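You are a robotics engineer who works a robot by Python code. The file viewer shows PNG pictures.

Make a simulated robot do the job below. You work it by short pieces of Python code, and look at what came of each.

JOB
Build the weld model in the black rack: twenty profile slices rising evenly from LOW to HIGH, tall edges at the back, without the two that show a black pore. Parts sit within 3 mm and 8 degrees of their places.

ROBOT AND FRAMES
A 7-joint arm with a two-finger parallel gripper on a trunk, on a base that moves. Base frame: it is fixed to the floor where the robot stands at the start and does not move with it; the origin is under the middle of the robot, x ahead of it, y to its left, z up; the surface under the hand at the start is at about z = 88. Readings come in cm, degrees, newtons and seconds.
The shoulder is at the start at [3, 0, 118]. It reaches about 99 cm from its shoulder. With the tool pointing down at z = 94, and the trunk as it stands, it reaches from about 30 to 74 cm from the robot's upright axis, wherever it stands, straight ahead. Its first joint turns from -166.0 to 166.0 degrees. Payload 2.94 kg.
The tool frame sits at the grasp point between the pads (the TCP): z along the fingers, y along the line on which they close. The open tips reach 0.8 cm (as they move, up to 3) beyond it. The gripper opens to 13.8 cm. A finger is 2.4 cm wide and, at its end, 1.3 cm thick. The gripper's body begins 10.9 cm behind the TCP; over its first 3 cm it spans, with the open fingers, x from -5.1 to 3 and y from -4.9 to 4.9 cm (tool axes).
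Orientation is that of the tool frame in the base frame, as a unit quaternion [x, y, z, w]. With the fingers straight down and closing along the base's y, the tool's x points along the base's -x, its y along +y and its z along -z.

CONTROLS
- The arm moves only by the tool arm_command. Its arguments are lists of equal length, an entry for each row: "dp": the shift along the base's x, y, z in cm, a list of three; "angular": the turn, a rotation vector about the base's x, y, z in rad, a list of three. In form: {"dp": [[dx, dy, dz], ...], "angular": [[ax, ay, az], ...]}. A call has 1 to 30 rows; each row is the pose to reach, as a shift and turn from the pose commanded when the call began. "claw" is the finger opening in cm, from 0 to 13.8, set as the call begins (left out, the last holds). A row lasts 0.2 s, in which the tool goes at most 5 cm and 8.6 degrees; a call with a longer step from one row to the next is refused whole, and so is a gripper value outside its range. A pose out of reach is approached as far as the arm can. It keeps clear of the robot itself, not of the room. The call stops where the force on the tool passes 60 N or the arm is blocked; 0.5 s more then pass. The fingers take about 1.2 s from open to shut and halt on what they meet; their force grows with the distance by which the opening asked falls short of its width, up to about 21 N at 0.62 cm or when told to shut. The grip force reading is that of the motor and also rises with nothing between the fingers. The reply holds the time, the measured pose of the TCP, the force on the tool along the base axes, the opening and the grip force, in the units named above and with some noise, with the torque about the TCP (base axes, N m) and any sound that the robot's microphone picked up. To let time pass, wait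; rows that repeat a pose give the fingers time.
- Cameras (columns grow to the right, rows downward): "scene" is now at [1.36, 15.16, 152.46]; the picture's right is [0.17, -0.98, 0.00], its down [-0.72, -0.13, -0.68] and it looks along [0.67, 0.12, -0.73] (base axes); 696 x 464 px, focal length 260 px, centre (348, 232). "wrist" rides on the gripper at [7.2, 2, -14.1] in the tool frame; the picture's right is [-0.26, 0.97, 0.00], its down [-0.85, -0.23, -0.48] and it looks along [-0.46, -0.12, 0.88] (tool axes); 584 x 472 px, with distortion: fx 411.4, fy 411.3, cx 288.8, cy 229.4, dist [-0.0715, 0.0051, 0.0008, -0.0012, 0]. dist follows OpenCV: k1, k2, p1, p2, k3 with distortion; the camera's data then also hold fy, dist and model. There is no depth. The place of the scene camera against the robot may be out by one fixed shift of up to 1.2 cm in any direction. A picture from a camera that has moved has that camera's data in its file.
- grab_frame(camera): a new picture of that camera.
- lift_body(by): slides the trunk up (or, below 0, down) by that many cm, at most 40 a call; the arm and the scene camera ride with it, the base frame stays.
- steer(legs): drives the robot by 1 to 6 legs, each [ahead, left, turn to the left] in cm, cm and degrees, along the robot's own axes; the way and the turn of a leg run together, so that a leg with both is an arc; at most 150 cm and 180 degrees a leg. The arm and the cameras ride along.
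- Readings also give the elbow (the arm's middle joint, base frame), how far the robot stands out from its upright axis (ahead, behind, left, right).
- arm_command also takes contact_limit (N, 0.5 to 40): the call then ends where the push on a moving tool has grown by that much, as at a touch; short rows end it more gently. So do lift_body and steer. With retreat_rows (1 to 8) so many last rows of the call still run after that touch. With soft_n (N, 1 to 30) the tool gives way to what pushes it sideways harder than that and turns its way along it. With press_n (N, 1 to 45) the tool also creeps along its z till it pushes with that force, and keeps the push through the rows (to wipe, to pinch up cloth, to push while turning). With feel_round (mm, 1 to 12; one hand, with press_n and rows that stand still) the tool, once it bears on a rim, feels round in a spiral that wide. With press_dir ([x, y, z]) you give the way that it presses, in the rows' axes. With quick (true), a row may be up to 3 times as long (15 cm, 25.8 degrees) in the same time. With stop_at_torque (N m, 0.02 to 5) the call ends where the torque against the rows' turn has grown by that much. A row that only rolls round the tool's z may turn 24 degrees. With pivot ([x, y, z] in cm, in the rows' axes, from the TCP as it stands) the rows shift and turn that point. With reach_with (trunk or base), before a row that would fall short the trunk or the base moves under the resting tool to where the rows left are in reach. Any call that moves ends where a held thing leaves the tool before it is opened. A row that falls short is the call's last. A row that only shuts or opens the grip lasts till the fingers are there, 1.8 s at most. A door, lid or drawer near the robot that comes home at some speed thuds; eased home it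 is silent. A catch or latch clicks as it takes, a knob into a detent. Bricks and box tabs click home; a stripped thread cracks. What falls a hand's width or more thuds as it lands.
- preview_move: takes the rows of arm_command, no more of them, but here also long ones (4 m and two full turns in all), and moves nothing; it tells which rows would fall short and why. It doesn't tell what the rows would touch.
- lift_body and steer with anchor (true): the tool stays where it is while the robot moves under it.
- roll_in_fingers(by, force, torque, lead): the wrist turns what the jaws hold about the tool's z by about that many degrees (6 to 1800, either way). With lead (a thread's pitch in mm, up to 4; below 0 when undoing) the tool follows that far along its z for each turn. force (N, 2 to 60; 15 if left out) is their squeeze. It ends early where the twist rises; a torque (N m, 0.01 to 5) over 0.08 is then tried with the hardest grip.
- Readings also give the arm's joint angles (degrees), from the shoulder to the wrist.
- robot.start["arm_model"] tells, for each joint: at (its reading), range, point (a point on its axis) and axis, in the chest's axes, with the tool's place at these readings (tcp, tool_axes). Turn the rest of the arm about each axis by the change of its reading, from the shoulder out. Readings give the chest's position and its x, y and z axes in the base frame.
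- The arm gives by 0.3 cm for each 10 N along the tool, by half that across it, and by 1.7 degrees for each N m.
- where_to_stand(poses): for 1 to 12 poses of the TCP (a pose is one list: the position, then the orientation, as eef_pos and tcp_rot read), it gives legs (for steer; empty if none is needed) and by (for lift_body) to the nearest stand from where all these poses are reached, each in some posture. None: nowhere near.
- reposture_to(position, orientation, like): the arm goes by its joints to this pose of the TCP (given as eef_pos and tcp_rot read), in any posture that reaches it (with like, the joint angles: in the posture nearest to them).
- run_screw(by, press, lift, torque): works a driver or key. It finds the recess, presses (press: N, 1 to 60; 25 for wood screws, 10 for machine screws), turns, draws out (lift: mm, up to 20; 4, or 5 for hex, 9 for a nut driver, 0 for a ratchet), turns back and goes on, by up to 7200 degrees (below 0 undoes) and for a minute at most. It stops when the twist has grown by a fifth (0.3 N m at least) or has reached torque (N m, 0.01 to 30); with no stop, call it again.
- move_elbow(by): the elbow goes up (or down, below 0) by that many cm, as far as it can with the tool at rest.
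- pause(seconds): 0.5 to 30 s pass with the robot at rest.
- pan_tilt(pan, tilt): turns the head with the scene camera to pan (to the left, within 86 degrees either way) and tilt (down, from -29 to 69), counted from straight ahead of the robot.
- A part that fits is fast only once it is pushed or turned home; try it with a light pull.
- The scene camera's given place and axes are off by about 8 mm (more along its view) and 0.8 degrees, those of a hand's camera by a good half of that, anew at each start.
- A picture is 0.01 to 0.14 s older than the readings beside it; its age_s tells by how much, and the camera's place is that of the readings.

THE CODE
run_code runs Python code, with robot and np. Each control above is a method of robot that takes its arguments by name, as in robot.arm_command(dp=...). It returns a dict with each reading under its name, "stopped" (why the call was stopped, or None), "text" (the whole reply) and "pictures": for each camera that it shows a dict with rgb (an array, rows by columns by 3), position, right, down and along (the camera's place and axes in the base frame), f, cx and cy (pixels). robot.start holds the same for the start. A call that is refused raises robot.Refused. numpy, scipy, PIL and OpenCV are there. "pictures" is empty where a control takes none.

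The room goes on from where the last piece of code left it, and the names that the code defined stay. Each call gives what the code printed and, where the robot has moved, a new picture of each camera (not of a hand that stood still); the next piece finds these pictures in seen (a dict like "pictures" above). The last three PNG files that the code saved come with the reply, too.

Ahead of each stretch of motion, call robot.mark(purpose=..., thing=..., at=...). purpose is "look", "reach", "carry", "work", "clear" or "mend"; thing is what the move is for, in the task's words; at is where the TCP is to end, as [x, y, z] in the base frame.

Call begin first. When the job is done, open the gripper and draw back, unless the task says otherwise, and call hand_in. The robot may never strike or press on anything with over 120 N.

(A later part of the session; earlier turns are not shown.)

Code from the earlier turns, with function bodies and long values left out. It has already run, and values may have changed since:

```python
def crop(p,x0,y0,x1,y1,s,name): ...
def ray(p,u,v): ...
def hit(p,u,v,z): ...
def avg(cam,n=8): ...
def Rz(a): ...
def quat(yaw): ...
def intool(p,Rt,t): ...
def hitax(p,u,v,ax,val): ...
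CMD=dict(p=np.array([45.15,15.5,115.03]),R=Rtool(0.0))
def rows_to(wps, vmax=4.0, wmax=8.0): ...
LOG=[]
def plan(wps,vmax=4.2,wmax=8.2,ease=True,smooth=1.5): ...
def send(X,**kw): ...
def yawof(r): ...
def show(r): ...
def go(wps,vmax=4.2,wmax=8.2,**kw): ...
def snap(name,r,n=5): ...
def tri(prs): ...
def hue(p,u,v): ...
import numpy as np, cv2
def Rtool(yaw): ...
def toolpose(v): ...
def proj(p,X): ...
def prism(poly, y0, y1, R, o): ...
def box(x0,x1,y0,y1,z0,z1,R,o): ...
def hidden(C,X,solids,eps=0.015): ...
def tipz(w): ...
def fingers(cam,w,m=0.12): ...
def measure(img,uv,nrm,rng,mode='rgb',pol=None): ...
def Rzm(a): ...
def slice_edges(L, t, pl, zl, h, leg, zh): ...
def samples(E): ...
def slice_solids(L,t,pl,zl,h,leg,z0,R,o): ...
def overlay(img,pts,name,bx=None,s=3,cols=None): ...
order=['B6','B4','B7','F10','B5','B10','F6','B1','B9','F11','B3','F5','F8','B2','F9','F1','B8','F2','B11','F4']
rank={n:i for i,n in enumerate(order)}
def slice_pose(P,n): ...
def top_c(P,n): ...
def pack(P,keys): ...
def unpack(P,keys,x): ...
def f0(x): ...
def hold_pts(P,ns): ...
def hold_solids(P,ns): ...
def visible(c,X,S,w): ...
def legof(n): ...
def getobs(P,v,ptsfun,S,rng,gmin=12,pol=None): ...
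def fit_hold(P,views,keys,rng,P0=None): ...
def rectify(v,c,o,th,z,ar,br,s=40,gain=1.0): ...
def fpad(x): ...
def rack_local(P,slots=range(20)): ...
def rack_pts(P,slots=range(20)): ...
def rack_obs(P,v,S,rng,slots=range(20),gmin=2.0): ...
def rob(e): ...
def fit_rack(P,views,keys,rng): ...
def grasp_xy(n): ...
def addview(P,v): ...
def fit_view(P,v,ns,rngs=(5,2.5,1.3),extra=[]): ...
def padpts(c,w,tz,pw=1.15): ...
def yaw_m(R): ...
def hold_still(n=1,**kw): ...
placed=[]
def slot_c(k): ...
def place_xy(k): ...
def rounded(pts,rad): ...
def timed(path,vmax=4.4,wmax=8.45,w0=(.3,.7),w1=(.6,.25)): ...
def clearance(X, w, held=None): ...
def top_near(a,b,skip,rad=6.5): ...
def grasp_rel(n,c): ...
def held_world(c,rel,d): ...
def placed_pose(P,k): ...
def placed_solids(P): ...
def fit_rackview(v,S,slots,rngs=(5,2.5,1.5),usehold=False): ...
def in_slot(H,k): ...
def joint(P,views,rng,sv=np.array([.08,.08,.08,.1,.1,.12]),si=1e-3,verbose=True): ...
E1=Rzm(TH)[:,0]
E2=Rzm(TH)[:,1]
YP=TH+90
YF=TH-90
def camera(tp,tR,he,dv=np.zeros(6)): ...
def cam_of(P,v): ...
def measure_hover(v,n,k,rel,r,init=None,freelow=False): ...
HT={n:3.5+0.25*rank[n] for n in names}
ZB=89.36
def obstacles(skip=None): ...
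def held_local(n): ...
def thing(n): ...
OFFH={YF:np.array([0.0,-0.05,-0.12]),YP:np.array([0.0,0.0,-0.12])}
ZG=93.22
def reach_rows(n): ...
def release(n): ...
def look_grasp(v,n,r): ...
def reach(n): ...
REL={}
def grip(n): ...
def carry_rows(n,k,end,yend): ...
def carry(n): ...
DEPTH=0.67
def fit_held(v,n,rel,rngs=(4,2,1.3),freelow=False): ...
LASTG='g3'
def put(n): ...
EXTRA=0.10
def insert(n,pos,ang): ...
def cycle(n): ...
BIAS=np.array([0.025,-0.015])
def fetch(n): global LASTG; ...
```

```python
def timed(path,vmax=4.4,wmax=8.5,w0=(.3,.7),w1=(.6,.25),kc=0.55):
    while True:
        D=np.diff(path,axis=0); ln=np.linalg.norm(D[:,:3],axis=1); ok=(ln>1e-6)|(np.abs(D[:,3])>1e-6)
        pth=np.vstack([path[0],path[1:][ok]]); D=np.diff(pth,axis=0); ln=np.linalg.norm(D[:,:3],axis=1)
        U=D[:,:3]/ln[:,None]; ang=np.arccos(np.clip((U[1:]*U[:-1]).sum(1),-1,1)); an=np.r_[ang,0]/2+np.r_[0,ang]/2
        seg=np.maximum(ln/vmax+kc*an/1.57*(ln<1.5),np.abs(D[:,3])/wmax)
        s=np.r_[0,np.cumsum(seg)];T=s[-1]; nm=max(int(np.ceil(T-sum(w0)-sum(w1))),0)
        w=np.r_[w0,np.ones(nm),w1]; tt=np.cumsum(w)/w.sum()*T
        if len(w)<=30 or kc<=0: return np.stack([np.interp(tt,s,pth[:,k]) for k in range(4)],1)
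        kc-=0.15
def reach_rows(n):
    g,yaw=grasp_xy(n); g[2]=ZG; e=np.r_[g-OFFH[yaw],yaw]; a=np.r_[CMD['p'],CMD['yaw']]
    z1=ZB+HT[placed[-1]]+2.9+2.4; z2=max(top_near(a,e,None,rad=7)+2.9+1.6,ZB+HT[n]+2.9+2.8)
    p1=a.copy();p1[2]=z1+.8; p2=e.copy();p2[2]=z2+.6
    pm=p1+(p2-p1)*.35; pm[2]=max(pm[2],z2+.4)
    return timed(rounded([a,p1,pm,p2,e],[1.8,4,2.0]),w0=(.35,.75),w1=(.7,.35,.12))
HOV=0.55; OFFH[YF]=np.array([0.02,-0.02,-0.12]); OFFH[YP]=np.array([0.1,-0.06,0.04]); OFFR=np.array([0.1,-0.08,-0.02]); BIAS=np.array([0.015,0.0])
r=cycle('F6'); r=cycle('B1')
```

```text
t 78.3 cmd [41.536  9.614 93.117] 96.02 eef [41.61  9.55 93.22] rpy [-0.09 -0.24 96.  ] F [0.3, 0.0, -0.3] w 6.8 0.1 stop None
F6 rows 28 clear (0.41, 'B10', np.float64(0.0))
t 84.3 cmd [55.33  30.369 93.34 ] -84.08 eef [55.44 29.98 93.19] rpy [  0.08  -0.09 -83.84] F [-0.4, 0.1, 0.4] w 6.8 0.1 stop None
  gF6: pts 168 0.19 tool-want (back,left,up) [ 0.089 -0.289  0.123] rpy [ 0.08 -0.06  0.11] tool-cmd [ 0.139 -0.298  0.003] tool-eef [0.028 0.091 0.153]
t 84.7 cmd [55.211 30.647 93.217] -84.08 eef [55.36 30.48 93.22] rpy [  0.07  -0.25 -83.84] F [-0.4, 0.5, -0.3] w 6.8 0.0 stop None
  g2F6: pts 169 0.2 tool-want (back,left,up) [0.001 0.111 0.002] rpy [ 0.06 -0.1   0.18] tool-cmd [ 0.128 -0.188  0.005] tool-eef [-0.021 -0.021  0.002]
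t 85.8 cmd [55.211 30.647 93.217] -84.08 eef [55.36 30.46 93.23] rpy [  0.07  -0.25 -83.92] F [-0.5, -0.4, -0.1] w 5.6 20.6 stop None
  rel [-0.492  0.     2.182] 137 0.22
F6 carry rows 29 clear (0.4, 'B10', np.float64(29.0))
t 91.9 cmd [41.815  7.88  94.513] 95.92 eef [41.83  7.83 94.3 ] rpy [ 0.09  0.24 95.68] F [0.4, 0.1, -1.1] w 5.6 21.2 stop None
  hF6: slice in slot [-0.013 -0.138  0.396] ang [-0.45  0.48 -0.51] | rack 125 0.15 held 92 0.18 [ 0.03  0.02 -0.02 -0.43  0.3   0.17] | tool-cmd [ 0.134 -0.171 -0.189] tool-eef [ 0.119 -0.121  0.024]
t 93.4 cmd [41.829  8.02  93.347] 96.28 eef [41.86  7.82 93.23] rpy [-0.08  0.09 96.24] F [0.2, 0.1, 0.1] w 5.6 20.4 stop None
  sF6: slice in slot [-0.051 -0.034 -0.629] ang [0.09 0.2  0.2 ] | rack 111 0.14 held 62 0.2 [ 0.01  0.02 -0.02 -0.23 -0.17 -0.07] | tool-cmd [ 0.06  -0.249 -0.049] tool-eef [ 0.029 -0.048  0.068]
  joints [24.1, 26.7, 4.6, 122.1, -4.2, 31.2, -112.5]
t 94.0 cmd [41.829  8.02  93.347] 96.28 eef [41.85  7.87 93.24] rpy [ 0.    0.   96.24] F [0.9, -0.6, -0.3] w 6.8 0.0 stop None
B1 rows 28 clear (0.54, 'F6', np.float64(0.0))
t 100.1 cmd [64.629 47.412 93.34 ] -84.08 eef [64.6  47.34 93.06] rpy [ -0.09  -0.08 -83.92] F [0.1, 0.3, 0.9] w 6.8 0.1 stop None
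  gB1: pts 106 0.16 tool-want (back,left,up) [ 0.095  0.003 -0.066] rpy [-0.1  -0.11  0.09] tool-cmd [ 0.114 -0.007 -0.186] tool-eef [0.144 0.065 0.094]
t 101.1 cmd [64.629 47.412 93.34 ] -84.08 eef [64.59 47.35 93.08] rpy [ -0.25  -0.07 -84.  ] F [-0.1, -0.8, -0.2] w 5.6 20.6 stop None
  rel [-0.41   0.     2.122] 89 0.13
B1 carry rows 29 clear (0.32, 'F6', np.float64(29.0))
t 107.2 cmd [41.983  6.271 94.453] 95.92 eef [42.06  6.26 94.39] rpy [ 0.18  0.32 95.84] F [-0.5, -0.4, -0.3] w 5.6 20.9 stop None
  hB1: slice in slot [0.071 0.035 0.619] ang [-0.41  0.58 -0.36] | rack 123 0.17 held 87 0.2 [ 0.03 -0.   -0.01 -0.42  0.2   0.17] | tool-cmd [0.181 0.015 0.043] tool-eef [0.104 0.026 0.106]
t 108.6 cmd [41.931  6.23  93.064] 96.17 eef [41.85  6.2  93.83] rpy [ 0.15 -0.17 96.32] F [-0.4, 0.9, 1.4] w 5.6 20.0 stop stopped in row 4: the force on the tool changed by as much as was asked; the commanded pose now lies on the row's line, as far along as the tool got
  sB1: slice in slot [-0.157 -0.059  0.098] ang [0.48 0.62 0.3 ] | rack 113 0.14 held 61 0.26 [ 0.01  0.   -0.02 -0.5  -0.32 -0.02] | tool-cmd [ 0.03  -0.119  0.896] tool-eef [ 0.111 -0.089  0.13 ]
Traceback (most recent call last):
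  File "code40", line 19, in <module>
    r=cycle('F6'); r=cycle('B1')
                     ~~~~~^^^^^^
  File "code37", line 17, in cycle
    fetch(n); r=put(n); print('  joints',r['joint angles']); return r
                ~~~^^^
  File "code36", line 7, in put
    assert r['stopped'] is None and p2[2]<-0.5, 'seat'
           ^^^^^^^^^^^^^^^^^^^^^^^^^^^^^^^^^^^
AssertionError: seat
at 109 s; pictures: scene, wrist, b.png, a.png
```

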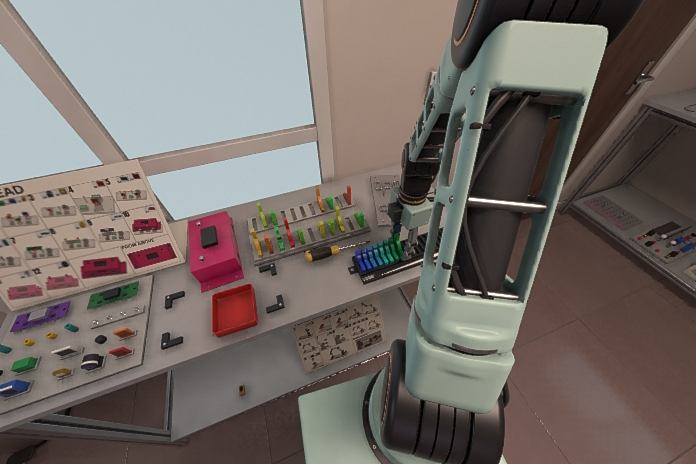

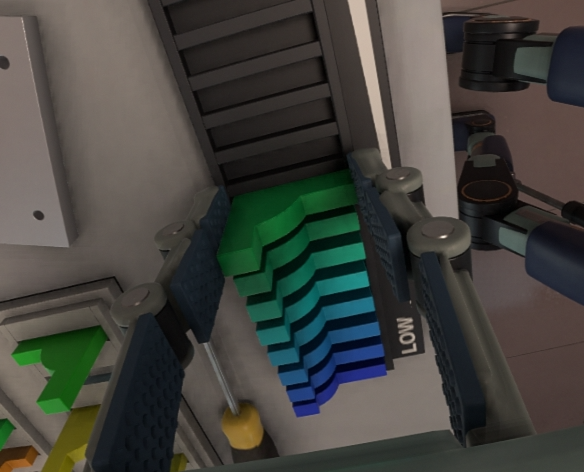

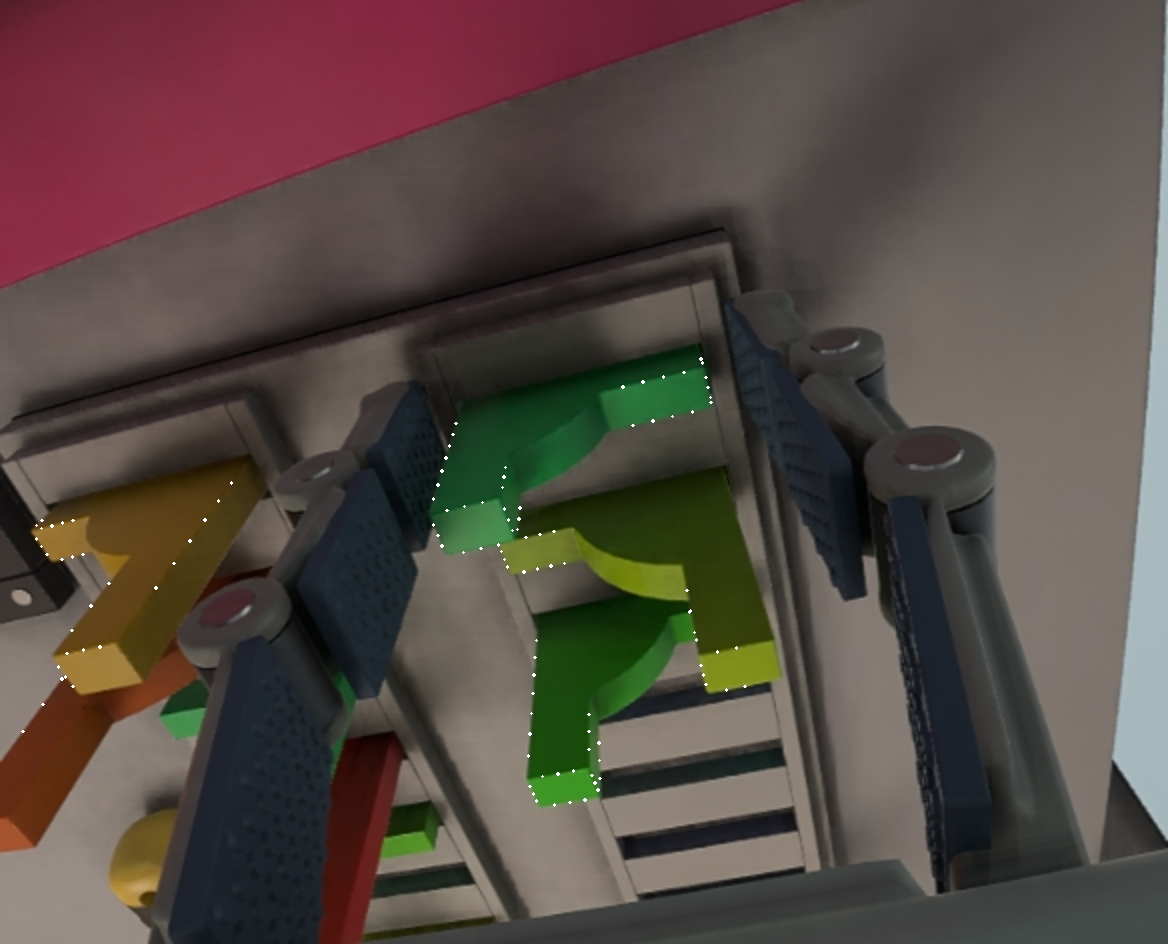

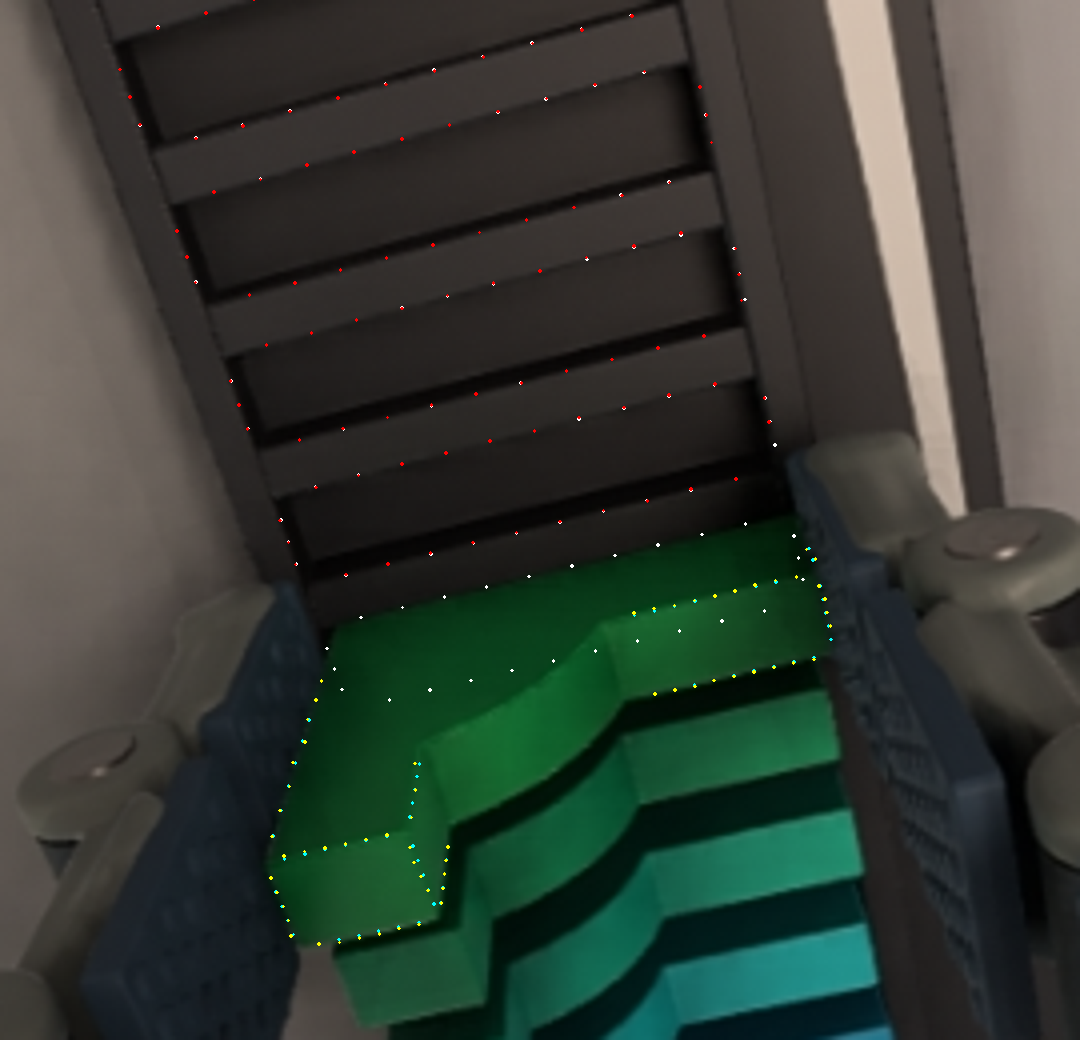

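```python
n='B1'; CMD['p'][2]=93.92
robot.mark(purpose="mend",thing=thing(n),at=[float(CMD['p'][0])+.16,float(CMD['p'][1])+.07,93.15])
a=np.r_[CMD['p'],CMD['yaw']]; cor=np.r_[E1*0.165+E2*0.05,-0.1]
r=send(np.array([a+[0,0,.12,0],a+cor+[0,0,.12,0]])); show(r)
pos,ang,c,H=measure_hover('h2'+n,n,rank[n],REL[n],r)
```

```text
t 109.3 cmd [42.09   6.297 94.04 ] 96.07 eef [42.08  6.08 93.99] rpy [ 0.15 -0.17 96.32] F [0.2, 0.5, -0.7] w 5.6 20.6 stop None
  h2B1: slice in slot [ 0.037 -0.125  0.127] ang [ 0.03  0.52 -0.07] | rack 112 0.14 held 87 0.28 [ 0.02  0.   -0.02 -0.44  0.08  0.29] | tool-cmd [ 0.061 -0.206 -0.046] tool-eef [0.071 0.011 0.004]
at 109 s; pictures: scene, wrist, a.png
```

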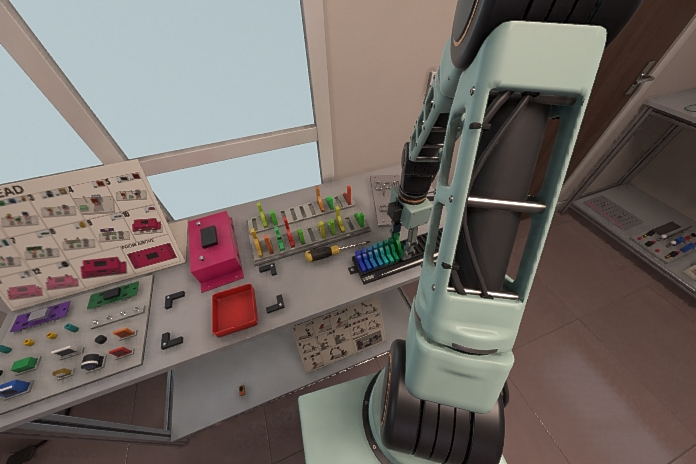

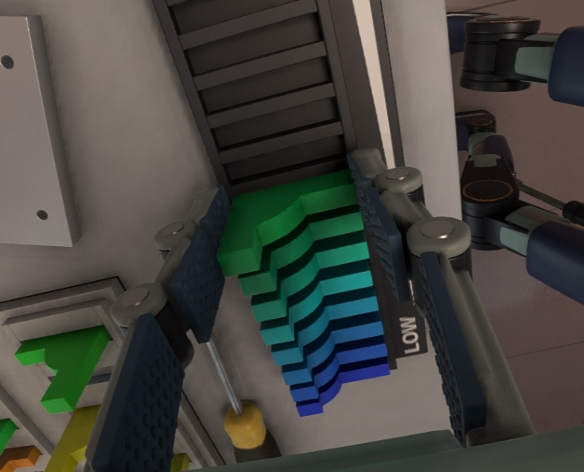

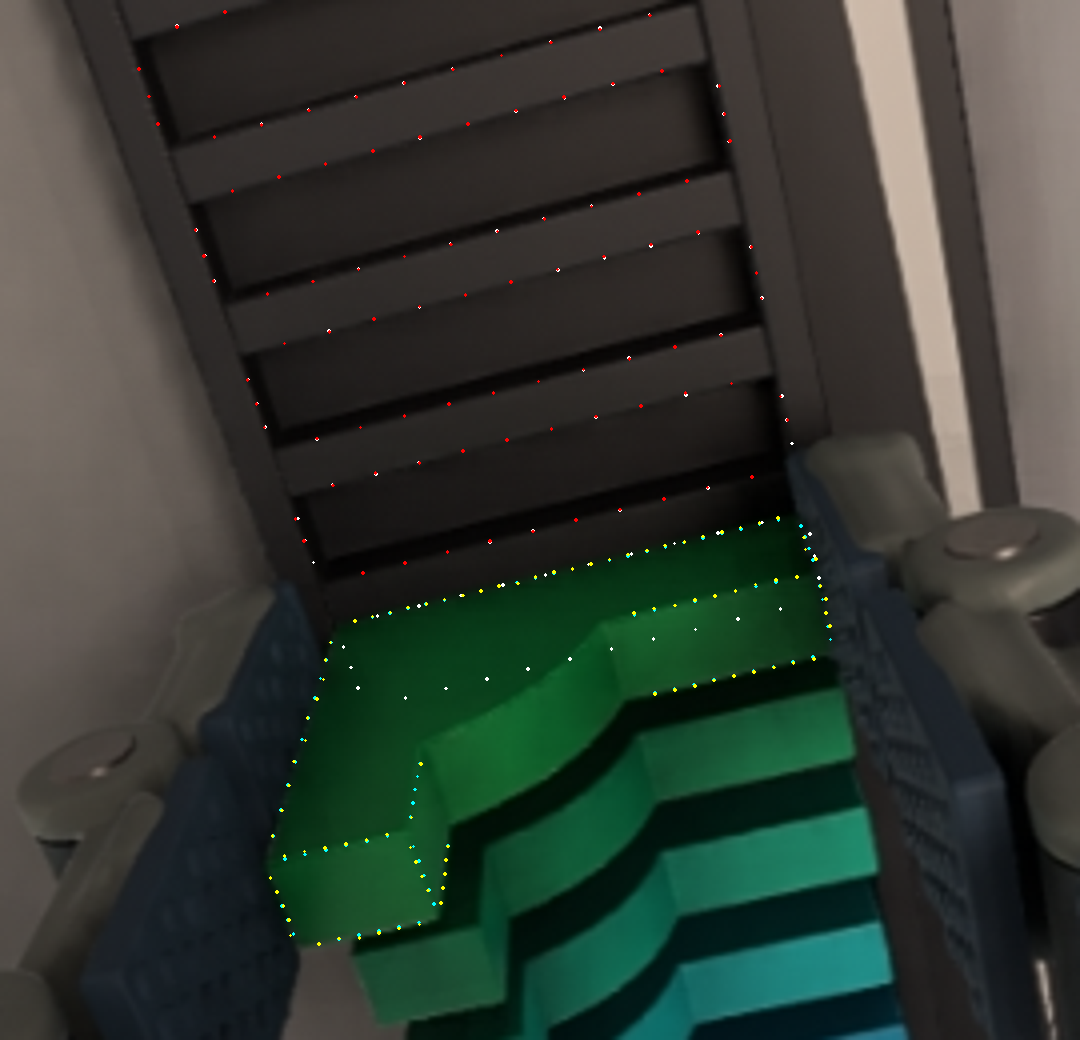

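```python
def seat(n,pos):
    a=np.r_[CMD['p'],CMD['yaw']]; e=np.array([0.0,0.01])-pos[:2]; e=np.where(np.abs(e)>0.02,e,0); cor=np.r_[E1*e[0]+E2*e[1],0]; D=pos[2]+DEPTH+EXTRA
    ds=([max(pos[2]-0.15,0.02)] if np.abs(e).max()>0 else [])+[pos[2]+0.1,pos[2]+.1+(D-pos[2]-.1)*.55,D]
    X=np.array([a+cor+[0,0,-d,0] for d in ds])
    r=send(X,contact_limit=6); show(r)
    if r['stopped']: CMD['p'][2]=r['eef_pos'][2]+0.05
    p2,a2,c,H=measure_hover('s'+n,n,rank[n],REL[n],r)
    return r,p2,c
a=np.r_[CMD['p'],CMD['yaw']]; cor=np.r_[-E1*0.02+E2*0.135,0]
r=send(np.array([a+cor])); show(r)
pos,ang,c,H=measure_hover('h3'+n,n,rank[n],REL[n],r)
if np.abs(pos[:2]).max()<0.07: r,p2,c=seat(n,pos)
```

```text
t 109.8 cmd [42.056  6.429 94.04 ] 96.07 eef [42.13  6.21 93.91] rpy [ 0.07 -0.25 96.49] F [0.2, -0.1, 0.4] w 5.6 20.7 stop None
  h3B1: slice in slot [0.095 0.05  0.128] ang [-0.11  0.57 -0.02] | rack 121 0.16 held 86 0.28 [ 0.03  0.   -0.01 -0.49  0.24  0.3 ] | tool-cmd [ 0.138 -0.149 -0.044] tool-eef [0.064 0.069 0.086]
at 110 s; pictures: scene, wrist, a.png
```

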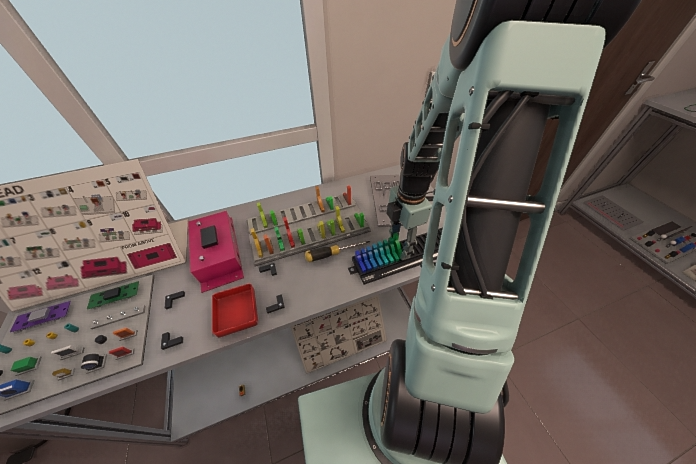

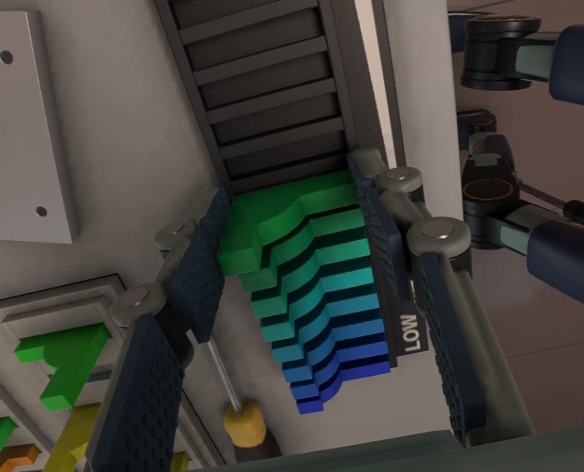

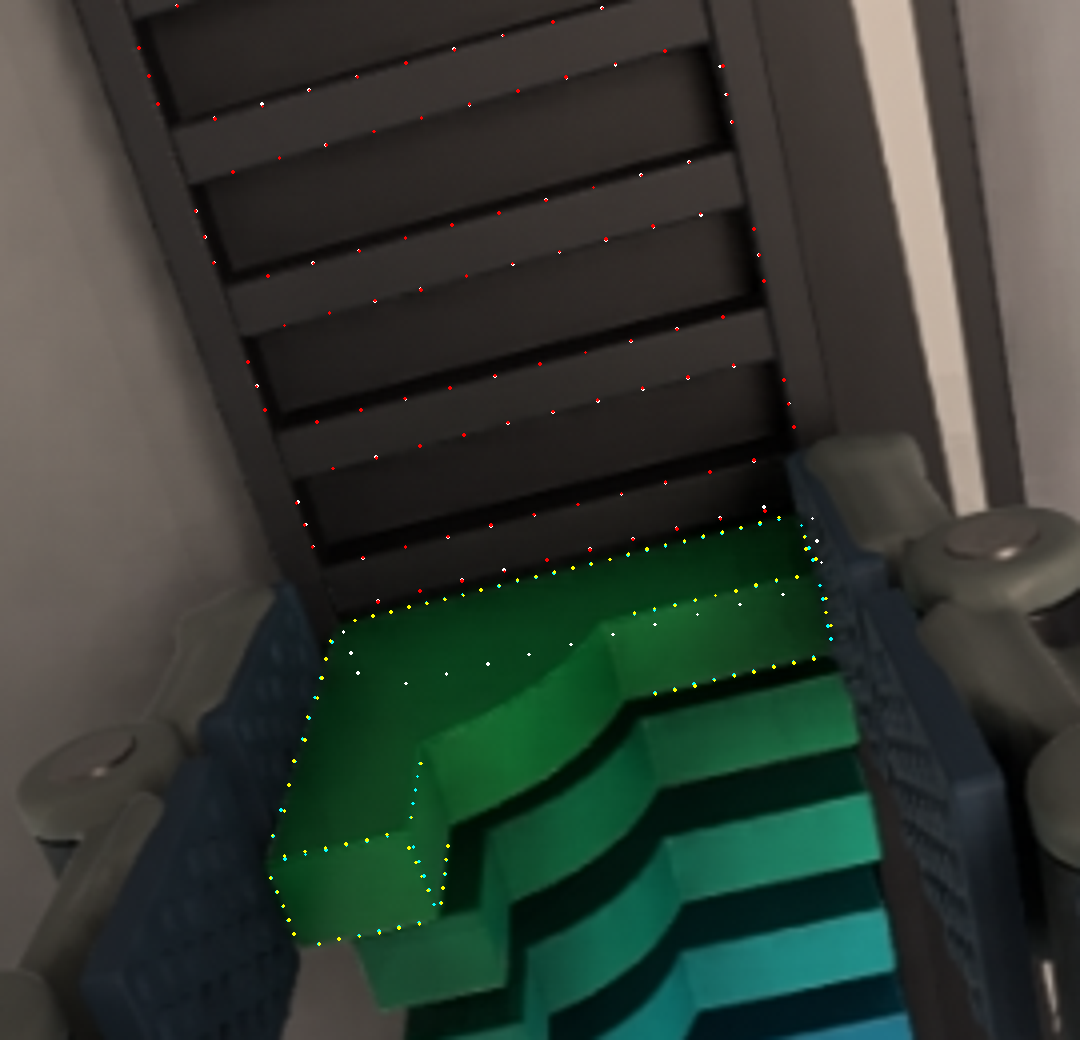

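```python
r,p2,c=seat(n,pos-np.array([0.025,0.025,0]))
```

```text
t 111.0 cmd [41.987  6.422 93.142] 96.07 eef [42.    6.17 93.16] rpy [-0.07  0.25 96.  ] F [0.4, -3.7, 0.5] w 5.6 20.5 stop None
  sB1: slice in slot [ 0.041  0.062 -0.679] ang [0.28 0.35 0.17] | rack 111 0.16 held 62 0.3 [ 0.01 -0.   -0.02 -0.41 -0.4  -0.13] | tool-cmd [ 0.134 -0.158  0.048] tool-eef [0.121 0.094 0.03 ]
at 111 s; pictures: scene, wrist, a.png
```

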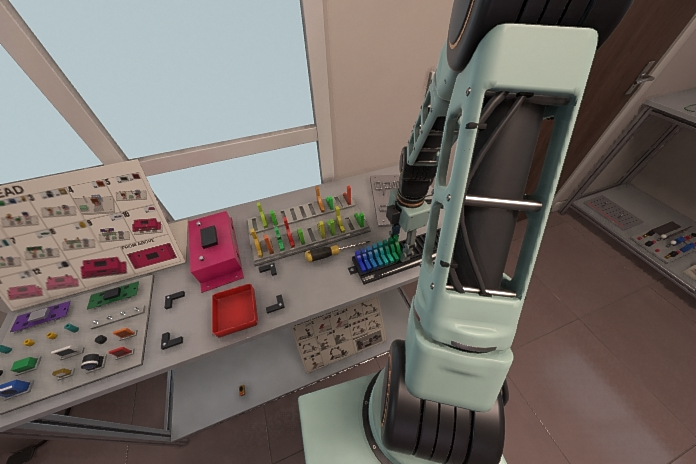

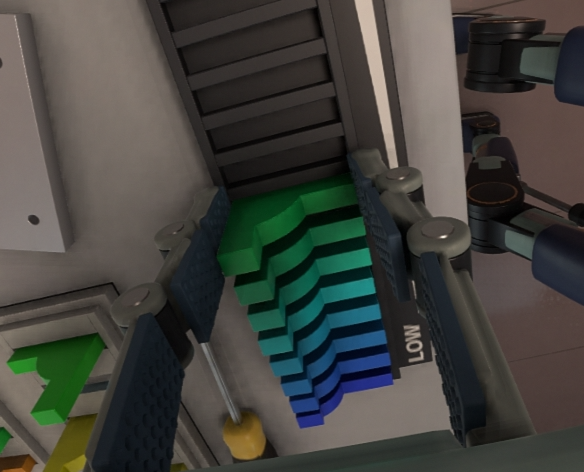

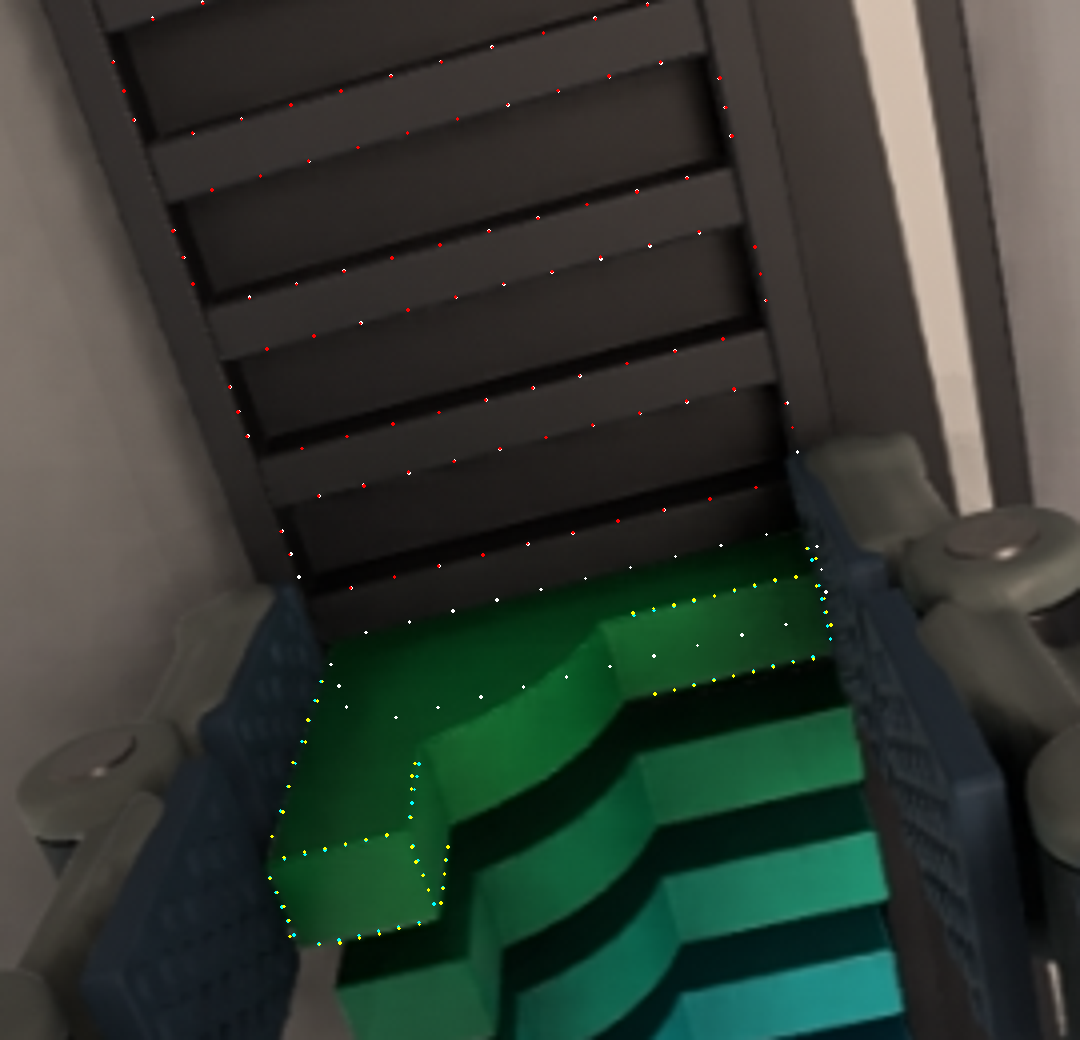

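```python
for p,y,r_ in LOG:
    if p[0]<45: print(r_['clock'],p.round(2),r_['joint angles'],r_['elbow'],r_['chest position'][2],yawof(r_).round(2),r_['gripper_width'])
```

```text
18.2 [40.79 18.25 94.6 ] [12.3, 22.2, 7.8, 128.0, -5.9, 30.2, -95.6] [20.43, 18.51, 150.07] 118.02 [ 0.08 -0.08 95.75] 5.6
18.8 [40.72 18.01 94.25] [12.6, 22.7, 7.7, 128.1, -5.9, 29.7, -95.9] [20.78, 18.56, 150.21] 118.02 [ 0.08 -0.08 95.68] 5.6
19.9 [40.72 18.01 93.32] [12.5, 23.7, 7.5, 128.1, -6.2, 28.7, -95.6] [21.0, 18.06, 149.5] 118.02 [ 0.08 -0.08 95.68] 5.6
20.6 [40.7  18.01 93.04] [12.6, 24.0, 7.5, 128.1, -6.2, 28.4, -95.7] [21.52, 18.37, 149.53] 118.02 [ 0.08 -0.08 95.68] 5.6
21.2 [40.7  18.01 93.04] [12.4, 24.1, 7.4, 128.2, -6.4, 28.1, -95.5] [21.58, 18.21, 149.66] 118.02 [ 0.16 -0.01 95.68] 6.8
34.0 [40.86 16.48 94.58] [13.9, 22.2, 6.5, 127.4, -4.9, 30.6, -99.7] [20.47, 17.93, 150.12] 118.0 [ 0.08 -0.09 96.  ] 5.61
35.4 [40.88 16.62 93.22] [13.5, 24.0, 6.3, 127.6, -5.4, 28.7, -99.0] [21.16, 17.97, 149.57] 118.0 [ 0.08 -0.09 95.91] 5.61
35.9 [40.88 16.62 93.22] [13.5, 24.0, 6.3, 127.6, -5.4, 28.7, -99.0] [21.16, 17.97, 149.57] 118.0 [ 0.08 -0.09 95.91] 6.8
43.1 [41.08 14.67 94.57] [15.9, 22.4, 5.6, 126.5, -4.3, 31.4, -102.9] [19.95, 17.31, 150.04] 117.98 [ 0.08 -0.09 95.91] 5.63
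44.4 [41.1  14.79 93.12] [15.3, 24.3, 5.3, 126.8, -4.9, 29.1, -102.1] [21.37, 17.19, 149.49] 117.98 [ 0.01  0.16 96.  ] 5.63
45.4 [41.1  14.79 93.12] [15.5, 24.3, 5.4, 126.7, -4.8, 29.3, -102.3] [21.27, 17.27, 149.49] 117.98 [ 0.09  0.08 96.  ] 6.79
51.6 [41.29 12.87 94.52] [19.7, 23.2, 7.2, 125.5, -5.6, 31.7, -104.2] [20.03, 16.49, 149.57] 117.98 [ 0.25  0.07 96.  ] 5.63
52.8 [41.41 12.86 93.22] [18.3, 24.9, 5.5, 125.5, -4.9, 30.0, -105.0] [21.15, 16.37, 149.27] 117.93 [ 0.09  0.08 96.  ] 5.63
53.4 [41.41 12.86 93.22] [18.4, 25.0, 5.6, 125.5, -4.9, 29.8, -105.0] [21.58, 16.12, 148.91] 117.93 [ 0.16 -0.01 96.  ] 6.82
65.7 [41.49 11.16 94.29] [20.4, 24.3, 5.1, 124.5, -3.9, 31.3, -108.3] [21.09, 16.01, 149.41] 118.0 [-0.01 -0.16 96.  ] 5.6
67.0 [41.61 11.17 93.18] [20.3, 26.0, 4.9, 124.1, -4.1, 30.3, -108.1] [21.9, 15.54, 148.84] 118.01 [ 0.23 -0.26 95.91] 5.6
67.7 [41.61 11.17 93.18] [20.0, 26.2, 4.9, 124.0, -4.2, 30.2, -107.8] [21.88, 15.29, 148.78] 118.0 [ 0.23 -0.26 96.  ] 6.79
75.5 [41.64  9.71 94.39] [22.7, 24.6, 5.8, 123.1, -4.5, 32.5, -109.4] [21.05, 15.31, 149.2] 117.95 [-0.09 -0.08 96.  ] 5.6
76.8 [41.54  9.61 93.12] [23.4, 26.2, 5.9, 123.4, -4.5, 30.6, -110.1] [21.69, 14.18, 148.62] 117.95 [-0.09 -0.24 96.  ] 5.6
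78.3 [41.54  9.61 93.12] [23.4, 26.2, 6.0, 123.4, -4.5, 30.6, -110.1] [21.69, 14.18, 148.62] 117.95 [-0.09 -0.24 96.  ] 6.8
91.9 [41.82  7.88 94.51] [24.0, 25.4, 4.5, 121.8, -3.9, 32.8, -112.3] [21.11, 14.45, 149.1] 117.93 [ 0.09  0.24 95.68] 5.6
93.4 [41.83  8.02 93.35] [24.1, 26.7, 4.6, 122.1, -4.2, 31.2, -112.5] [21.39, 14.08, 148.61] 117.93 [-0.08  0.09 96.24] 5.6
94.0 [41.83  8.02 93.35] [24.0, 26.6, 4.5, 122.2, -4.2, 31.2, -112.4] [21.69, 14.24, 148.46] 117.93 [ 0.    0.   96.24] 6.8
107.2 [41.98  6.27 94.45] [26.3, 26.0, 5.2, 120.2, -4.7, 34.1, -113.5] [20.63, 13.59, 148.8] 117.93 [ 0.18  0.32 95.84] 5.6
108.6 [41.93  6.23 93.06] [27.3, 26.7, 5.7, 120.4, -4.4, 33.3, -114.8] [21.14, 13.31, 148.79] 117.93 [ 0.15 -0.17 96.32] 5.6
109.3 [42.09  6.3  94.04] [27.3, 26.8, 5.7, 120.1, -4.4, 33.5, -114.8] [21.45, 13.1, 148.52] 117.93 [ 0.15 -0.17 96.32] 5.6
109.8 [42.06  6.43 94.04] [27.0, 26.8, 5.7, 120.1, -4.4, 33.4, -114.5] [21.36, 13.34, 148.52] 117.93 [ 0.07 -0.25 96.49] 5.6
111.0 [41.99  6.42 93.14] [26.6, 27.6, 5.3, 120.7, -4.9, 31.7, -113.8] [21.75, 13.17, 148.0] 117.93 [-0.07  0.25 96.  ] 5.6
at 111 s; pictures: none, as the robot has not moved
```

```python
HOV=0.7; OFFH[YF]=np.array([0.08,-0.08,-0.10]); OFFR=np.array([0.12,-0.10,-0.03])
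def near(n,pos,ang):
    a=np.r_[CMD['p'],CMD['yaw']]; cor=np.r_[E1*(0.03-pos[0])+E2*(0.03-pos[1]),-ang[2]*0.7]; D=pos[2]-0.12
    r=send(np.array([a+cor+[0,0,-D*.55,0],a+cor+[0,0,-D,0]])); show(r)
    return measure_hover('h2'+n,n,rank[n],REL[n],r)
def seat(n,pos):
    a=np.r_[CMD['p'],CMD['yaw']]; e=np.array([0.005,0.01])-pos[:2]; e=np.where(np.abs(e)>0.03,e*.85,0); cor=np.r_[E1*e[0]+E2*e[1],0]; D=pos[2]+DEPTH+0.07
    ds=([max(pos[2]-0.15,0.0)] if np.abs(e).max()>0 else [])+[pos[2]+0.1,pos[2]+.1+(D-pos[2]-.1)*.55,D]
    X=np.array([a+cor+[0,0,-d,0] for d in ds])
    r=send(X,contact_limit=6); show(r)
    if r['stopped']: CMD['p'][2]=r['eef_pos'][2]+0.05
    p2,a2,c,H=measure_hover('s'+n,n,rank[n],REL[n],r)
    return r,p2,c
def put(n):
    grip(n); r=carry(n); pos,ang,c,H=measure_hover('h'+n,n,rank[n],REL[n],r)
    assert abs(pos[0])<.4 and abs(pos[1])<.4 and .3<pos[2]<1.1 and np.abs(ang).max()<3 and H['err']<.45, 'hover'
    pos,ang,c,H=near(n,pos,ang)
    assert np.abs(pos[:2]).max()<.2 and H['err']<.45,'near'
    r,p2,c=seat(n,pos)
    assert p2[2]<-0.52, 'seat'
    return r
r=cycle('B9')
```

```text
t 111.7 cmd [41.987  6.422 93.142] 96.07 eef [41.96  6.46 93.17] rpy [-0.07  0.25 96.  ] F [1.1, 1.0, -0.3] w 6.83 0.1 stop None
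B9 rows 28 clear (0.53, 'B1', np.float64(0.0))
t 117.7 cmd [67.199 22.011 93.32 ] -84.08 eef [67.21 21.91 93.22] rpy [ -0.32   0.02 -83.92] F [0.3, -0.5, -0.7] w 6.83 0.1 stop None
  gB9: pts 132 0.2 tool-want (back,left,up) [-0.015  0.02   0.089] rpy [-0.28  0.   -0.  ] tool-cmd [ 0.063 -0.062 -0.011] tool-eef [0.052 0.039 0.089]
t 118.7 cmd [67.199 22.011 93.32 ] -84.08 eef [67.18 21.87 93.23] rpy [ -0.32   0.02 -83.92] F [0.5, 0.0, 0.1] w 5.59 20.8 stop None
  rel [-0.377  0.     2.259] 128 0.2
B9 carry rows 29 clear (0.27, 'B1', np.float64(29.0))
t 124.8 cmd [42.135  4.633 94.751] 95.92 eef [42.19  4.35 94.72] rpy [ 0.02  0.32 96.  ] F [0.2, -0.5, 0.4] w 5.59 20.4 stop None
  hB9: slice in slot [-0.005 -0.229  0.802] ang [-0.07  0.57 -0.3 ] | rack 124 0.15 held 89 0.22 [ 0.05  0.01 -0.01 -0.56 -0.11  0.17] | tool-cmd [ 0.158 -0.267  0.061] tool-eef [0.103 0.016 0.091]
t 125.5 cmd [42.144  4.894 94.069] 96.13 eef [42.29  4.78 94.07] rpy [-0.23  0.26 96.32] F [-0.1, 0.8, 1.7] w 5.59 20.8 stop None
  h2B9: slice in slot [0.109 0.177 0.13 ] ang [0.04 0.41 0.15] | rack 118 0.15 held 88 0.25 [ 0.04  0.01 -0.01 -0.51 -0.16  0.21] | tool-cmd [ 0.213 -0.124  0.072] tool-eef [ 0.067 -0.01   0.071]
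t 126.7 cmd [42.07   4.744 93.199] 96.13 eef [41.99  4.61 94.11] rpy [ 0.16 -0.01 96.32] F [1.2, -0.4, 0.5] w 5.59 21.1 stop stopped in row 4: the force on the tool changed by as much as was asked; the commanded pose now lies on the row's line, as far along as the tool got
  sB9: slice in slot [-0.176  0.065  0.102] ang [0.6  0.51 0.31] | rack 123 0.16 held 61 0.28 [ 0.03 -0.   -0.01 -0.36 -0.64 -0.09] | tool-cmd [ 0.02  -0.152 -0.046] tool-eef [ 0.1   -0.018  0.004]
Traceback (most recent call last):
  File "code45", line 23, in <module>
    r=cycle('B9')
  File "code37", line 17, in cycle
    fetch(n); r=put(n); print('  joints',r['joint angles']); return r
                ~~~^^^
  File "code45", line 21, in put
    assert p2[2]<-0.52, 'seat'
           ^^^^^^^^^^^
AssertionError: seat
at 127 s; pictures: scene, wrist, b.png, a.png
```

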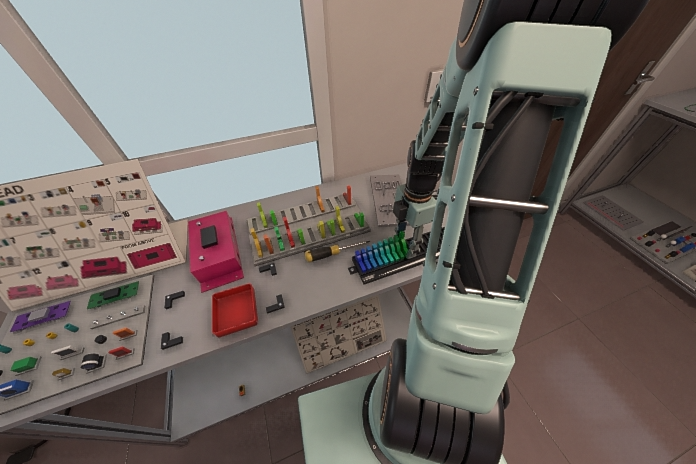

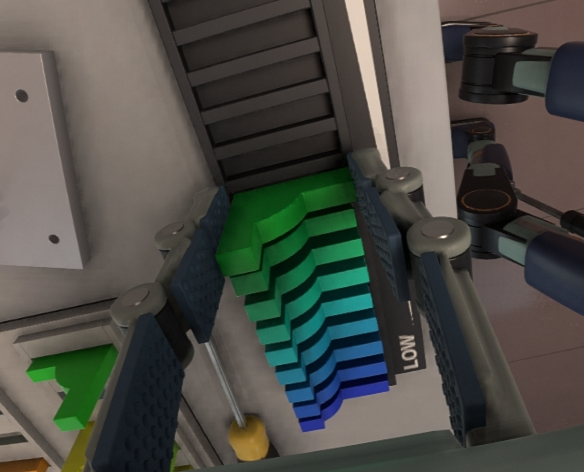

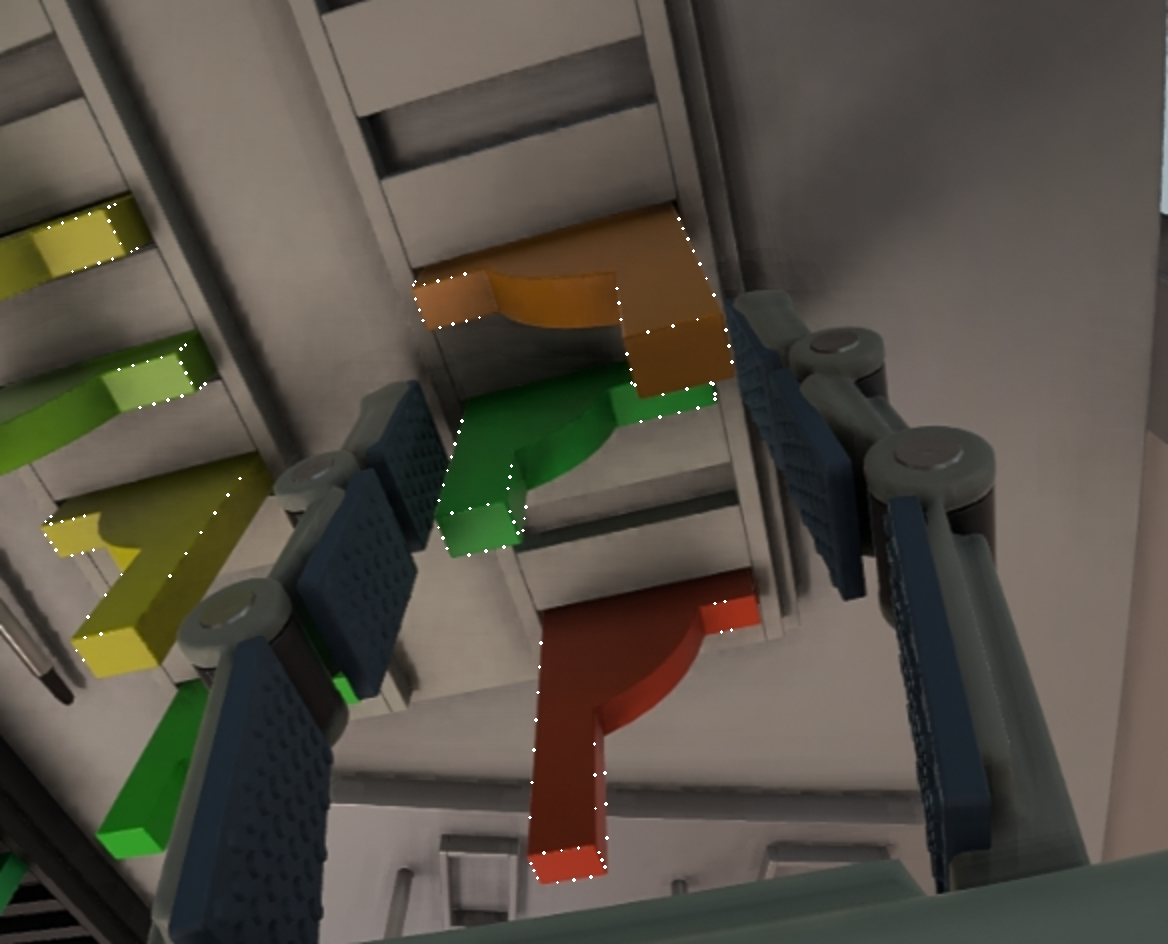

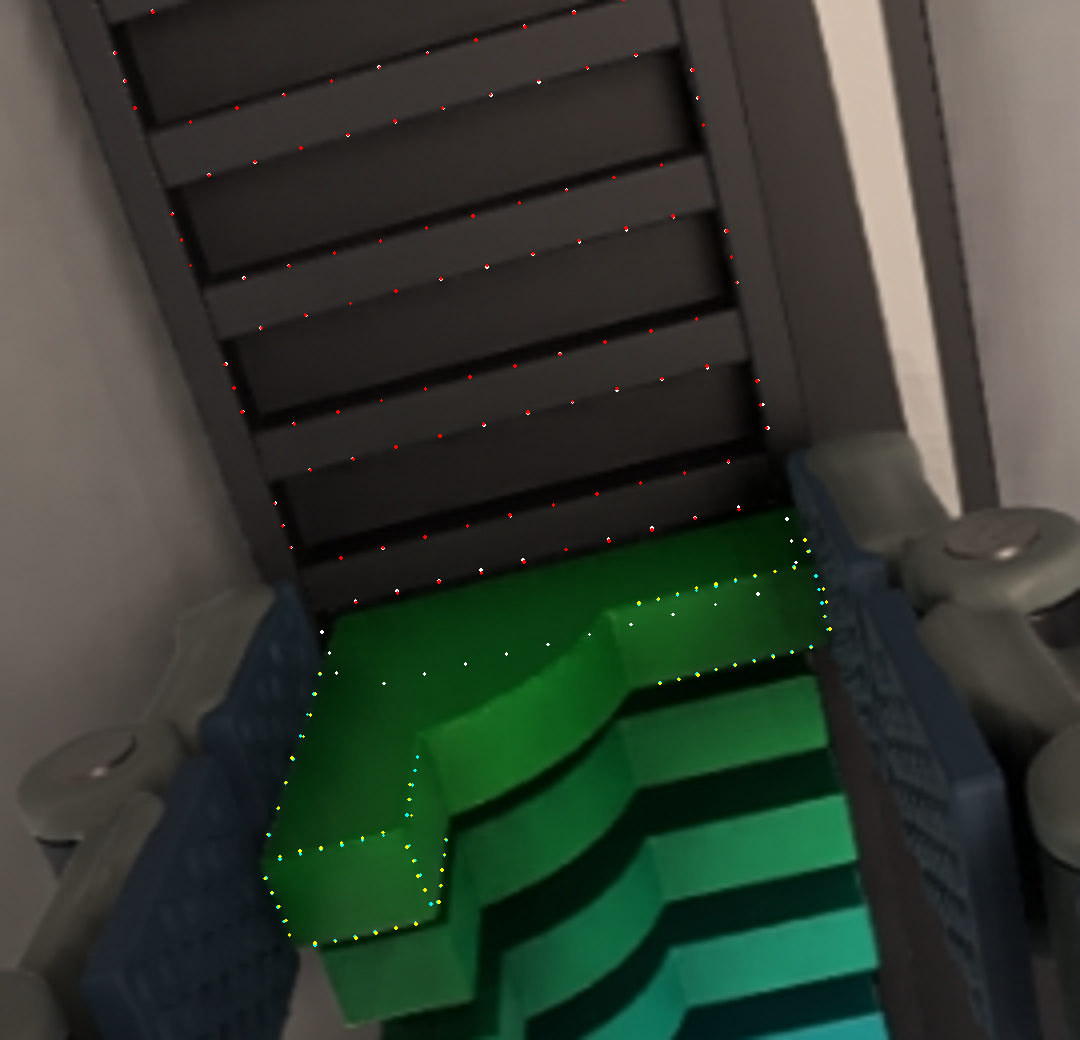

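```python
def slide_in(n,pos):
    robot.mark(purpose="mend",thing=thing(n),at=[float(CMD['p'][0]),float(CMD['p'][1]),93.2])
    a=np.r_[CMD['p'],CMD['yaw']]; cor=np.r_[-E1*pos[0]-E2*pos[1],0]; D=pos[2]+DEPTH+0.1
    X=np.array([a+cor*f+[0,0,-d,0] for f,d in ((.45,.10),(.8,.15),(1.1,.2),(1.1,.3),(.95,.55),(.85,D))])
    r=send(X,contact_limit=9); show(r)
    if r['stopped']: CMD['p'][2]=r['eef_pos'][2]+0.05
    p2,a2,c,H=measure_hover('s2'+n,n,rank[n],REL[n],r)
    return r,p2,c
n='B9'; r,p2,c=slide_in(n,np.array([-0.176,0.05,0.10]))
```

```text
t 128.2 cmd [42.224  4.717 93.29 ] 96.13 eef [42.27  4.61 93.35] rpy [ 0.    0.   96.32] F [-1.9, 0.0, 2.9] w 5.59 20.1 stop None
  s2B9: slice in slot [ 0.073  0.    -0.67 ] ang [0.72 0.16 0.23] | rack 111 0.14 held 60 0.28 [ 0.03 -0.01 -0.   -0.13 -0.78 -0.04] | tool-cmd [ 0.097 -0.171  0.057] tool-eef [ 0.051 -0.063 -0.003]
at 128 s; pictures: scene, wrist, a.png
```

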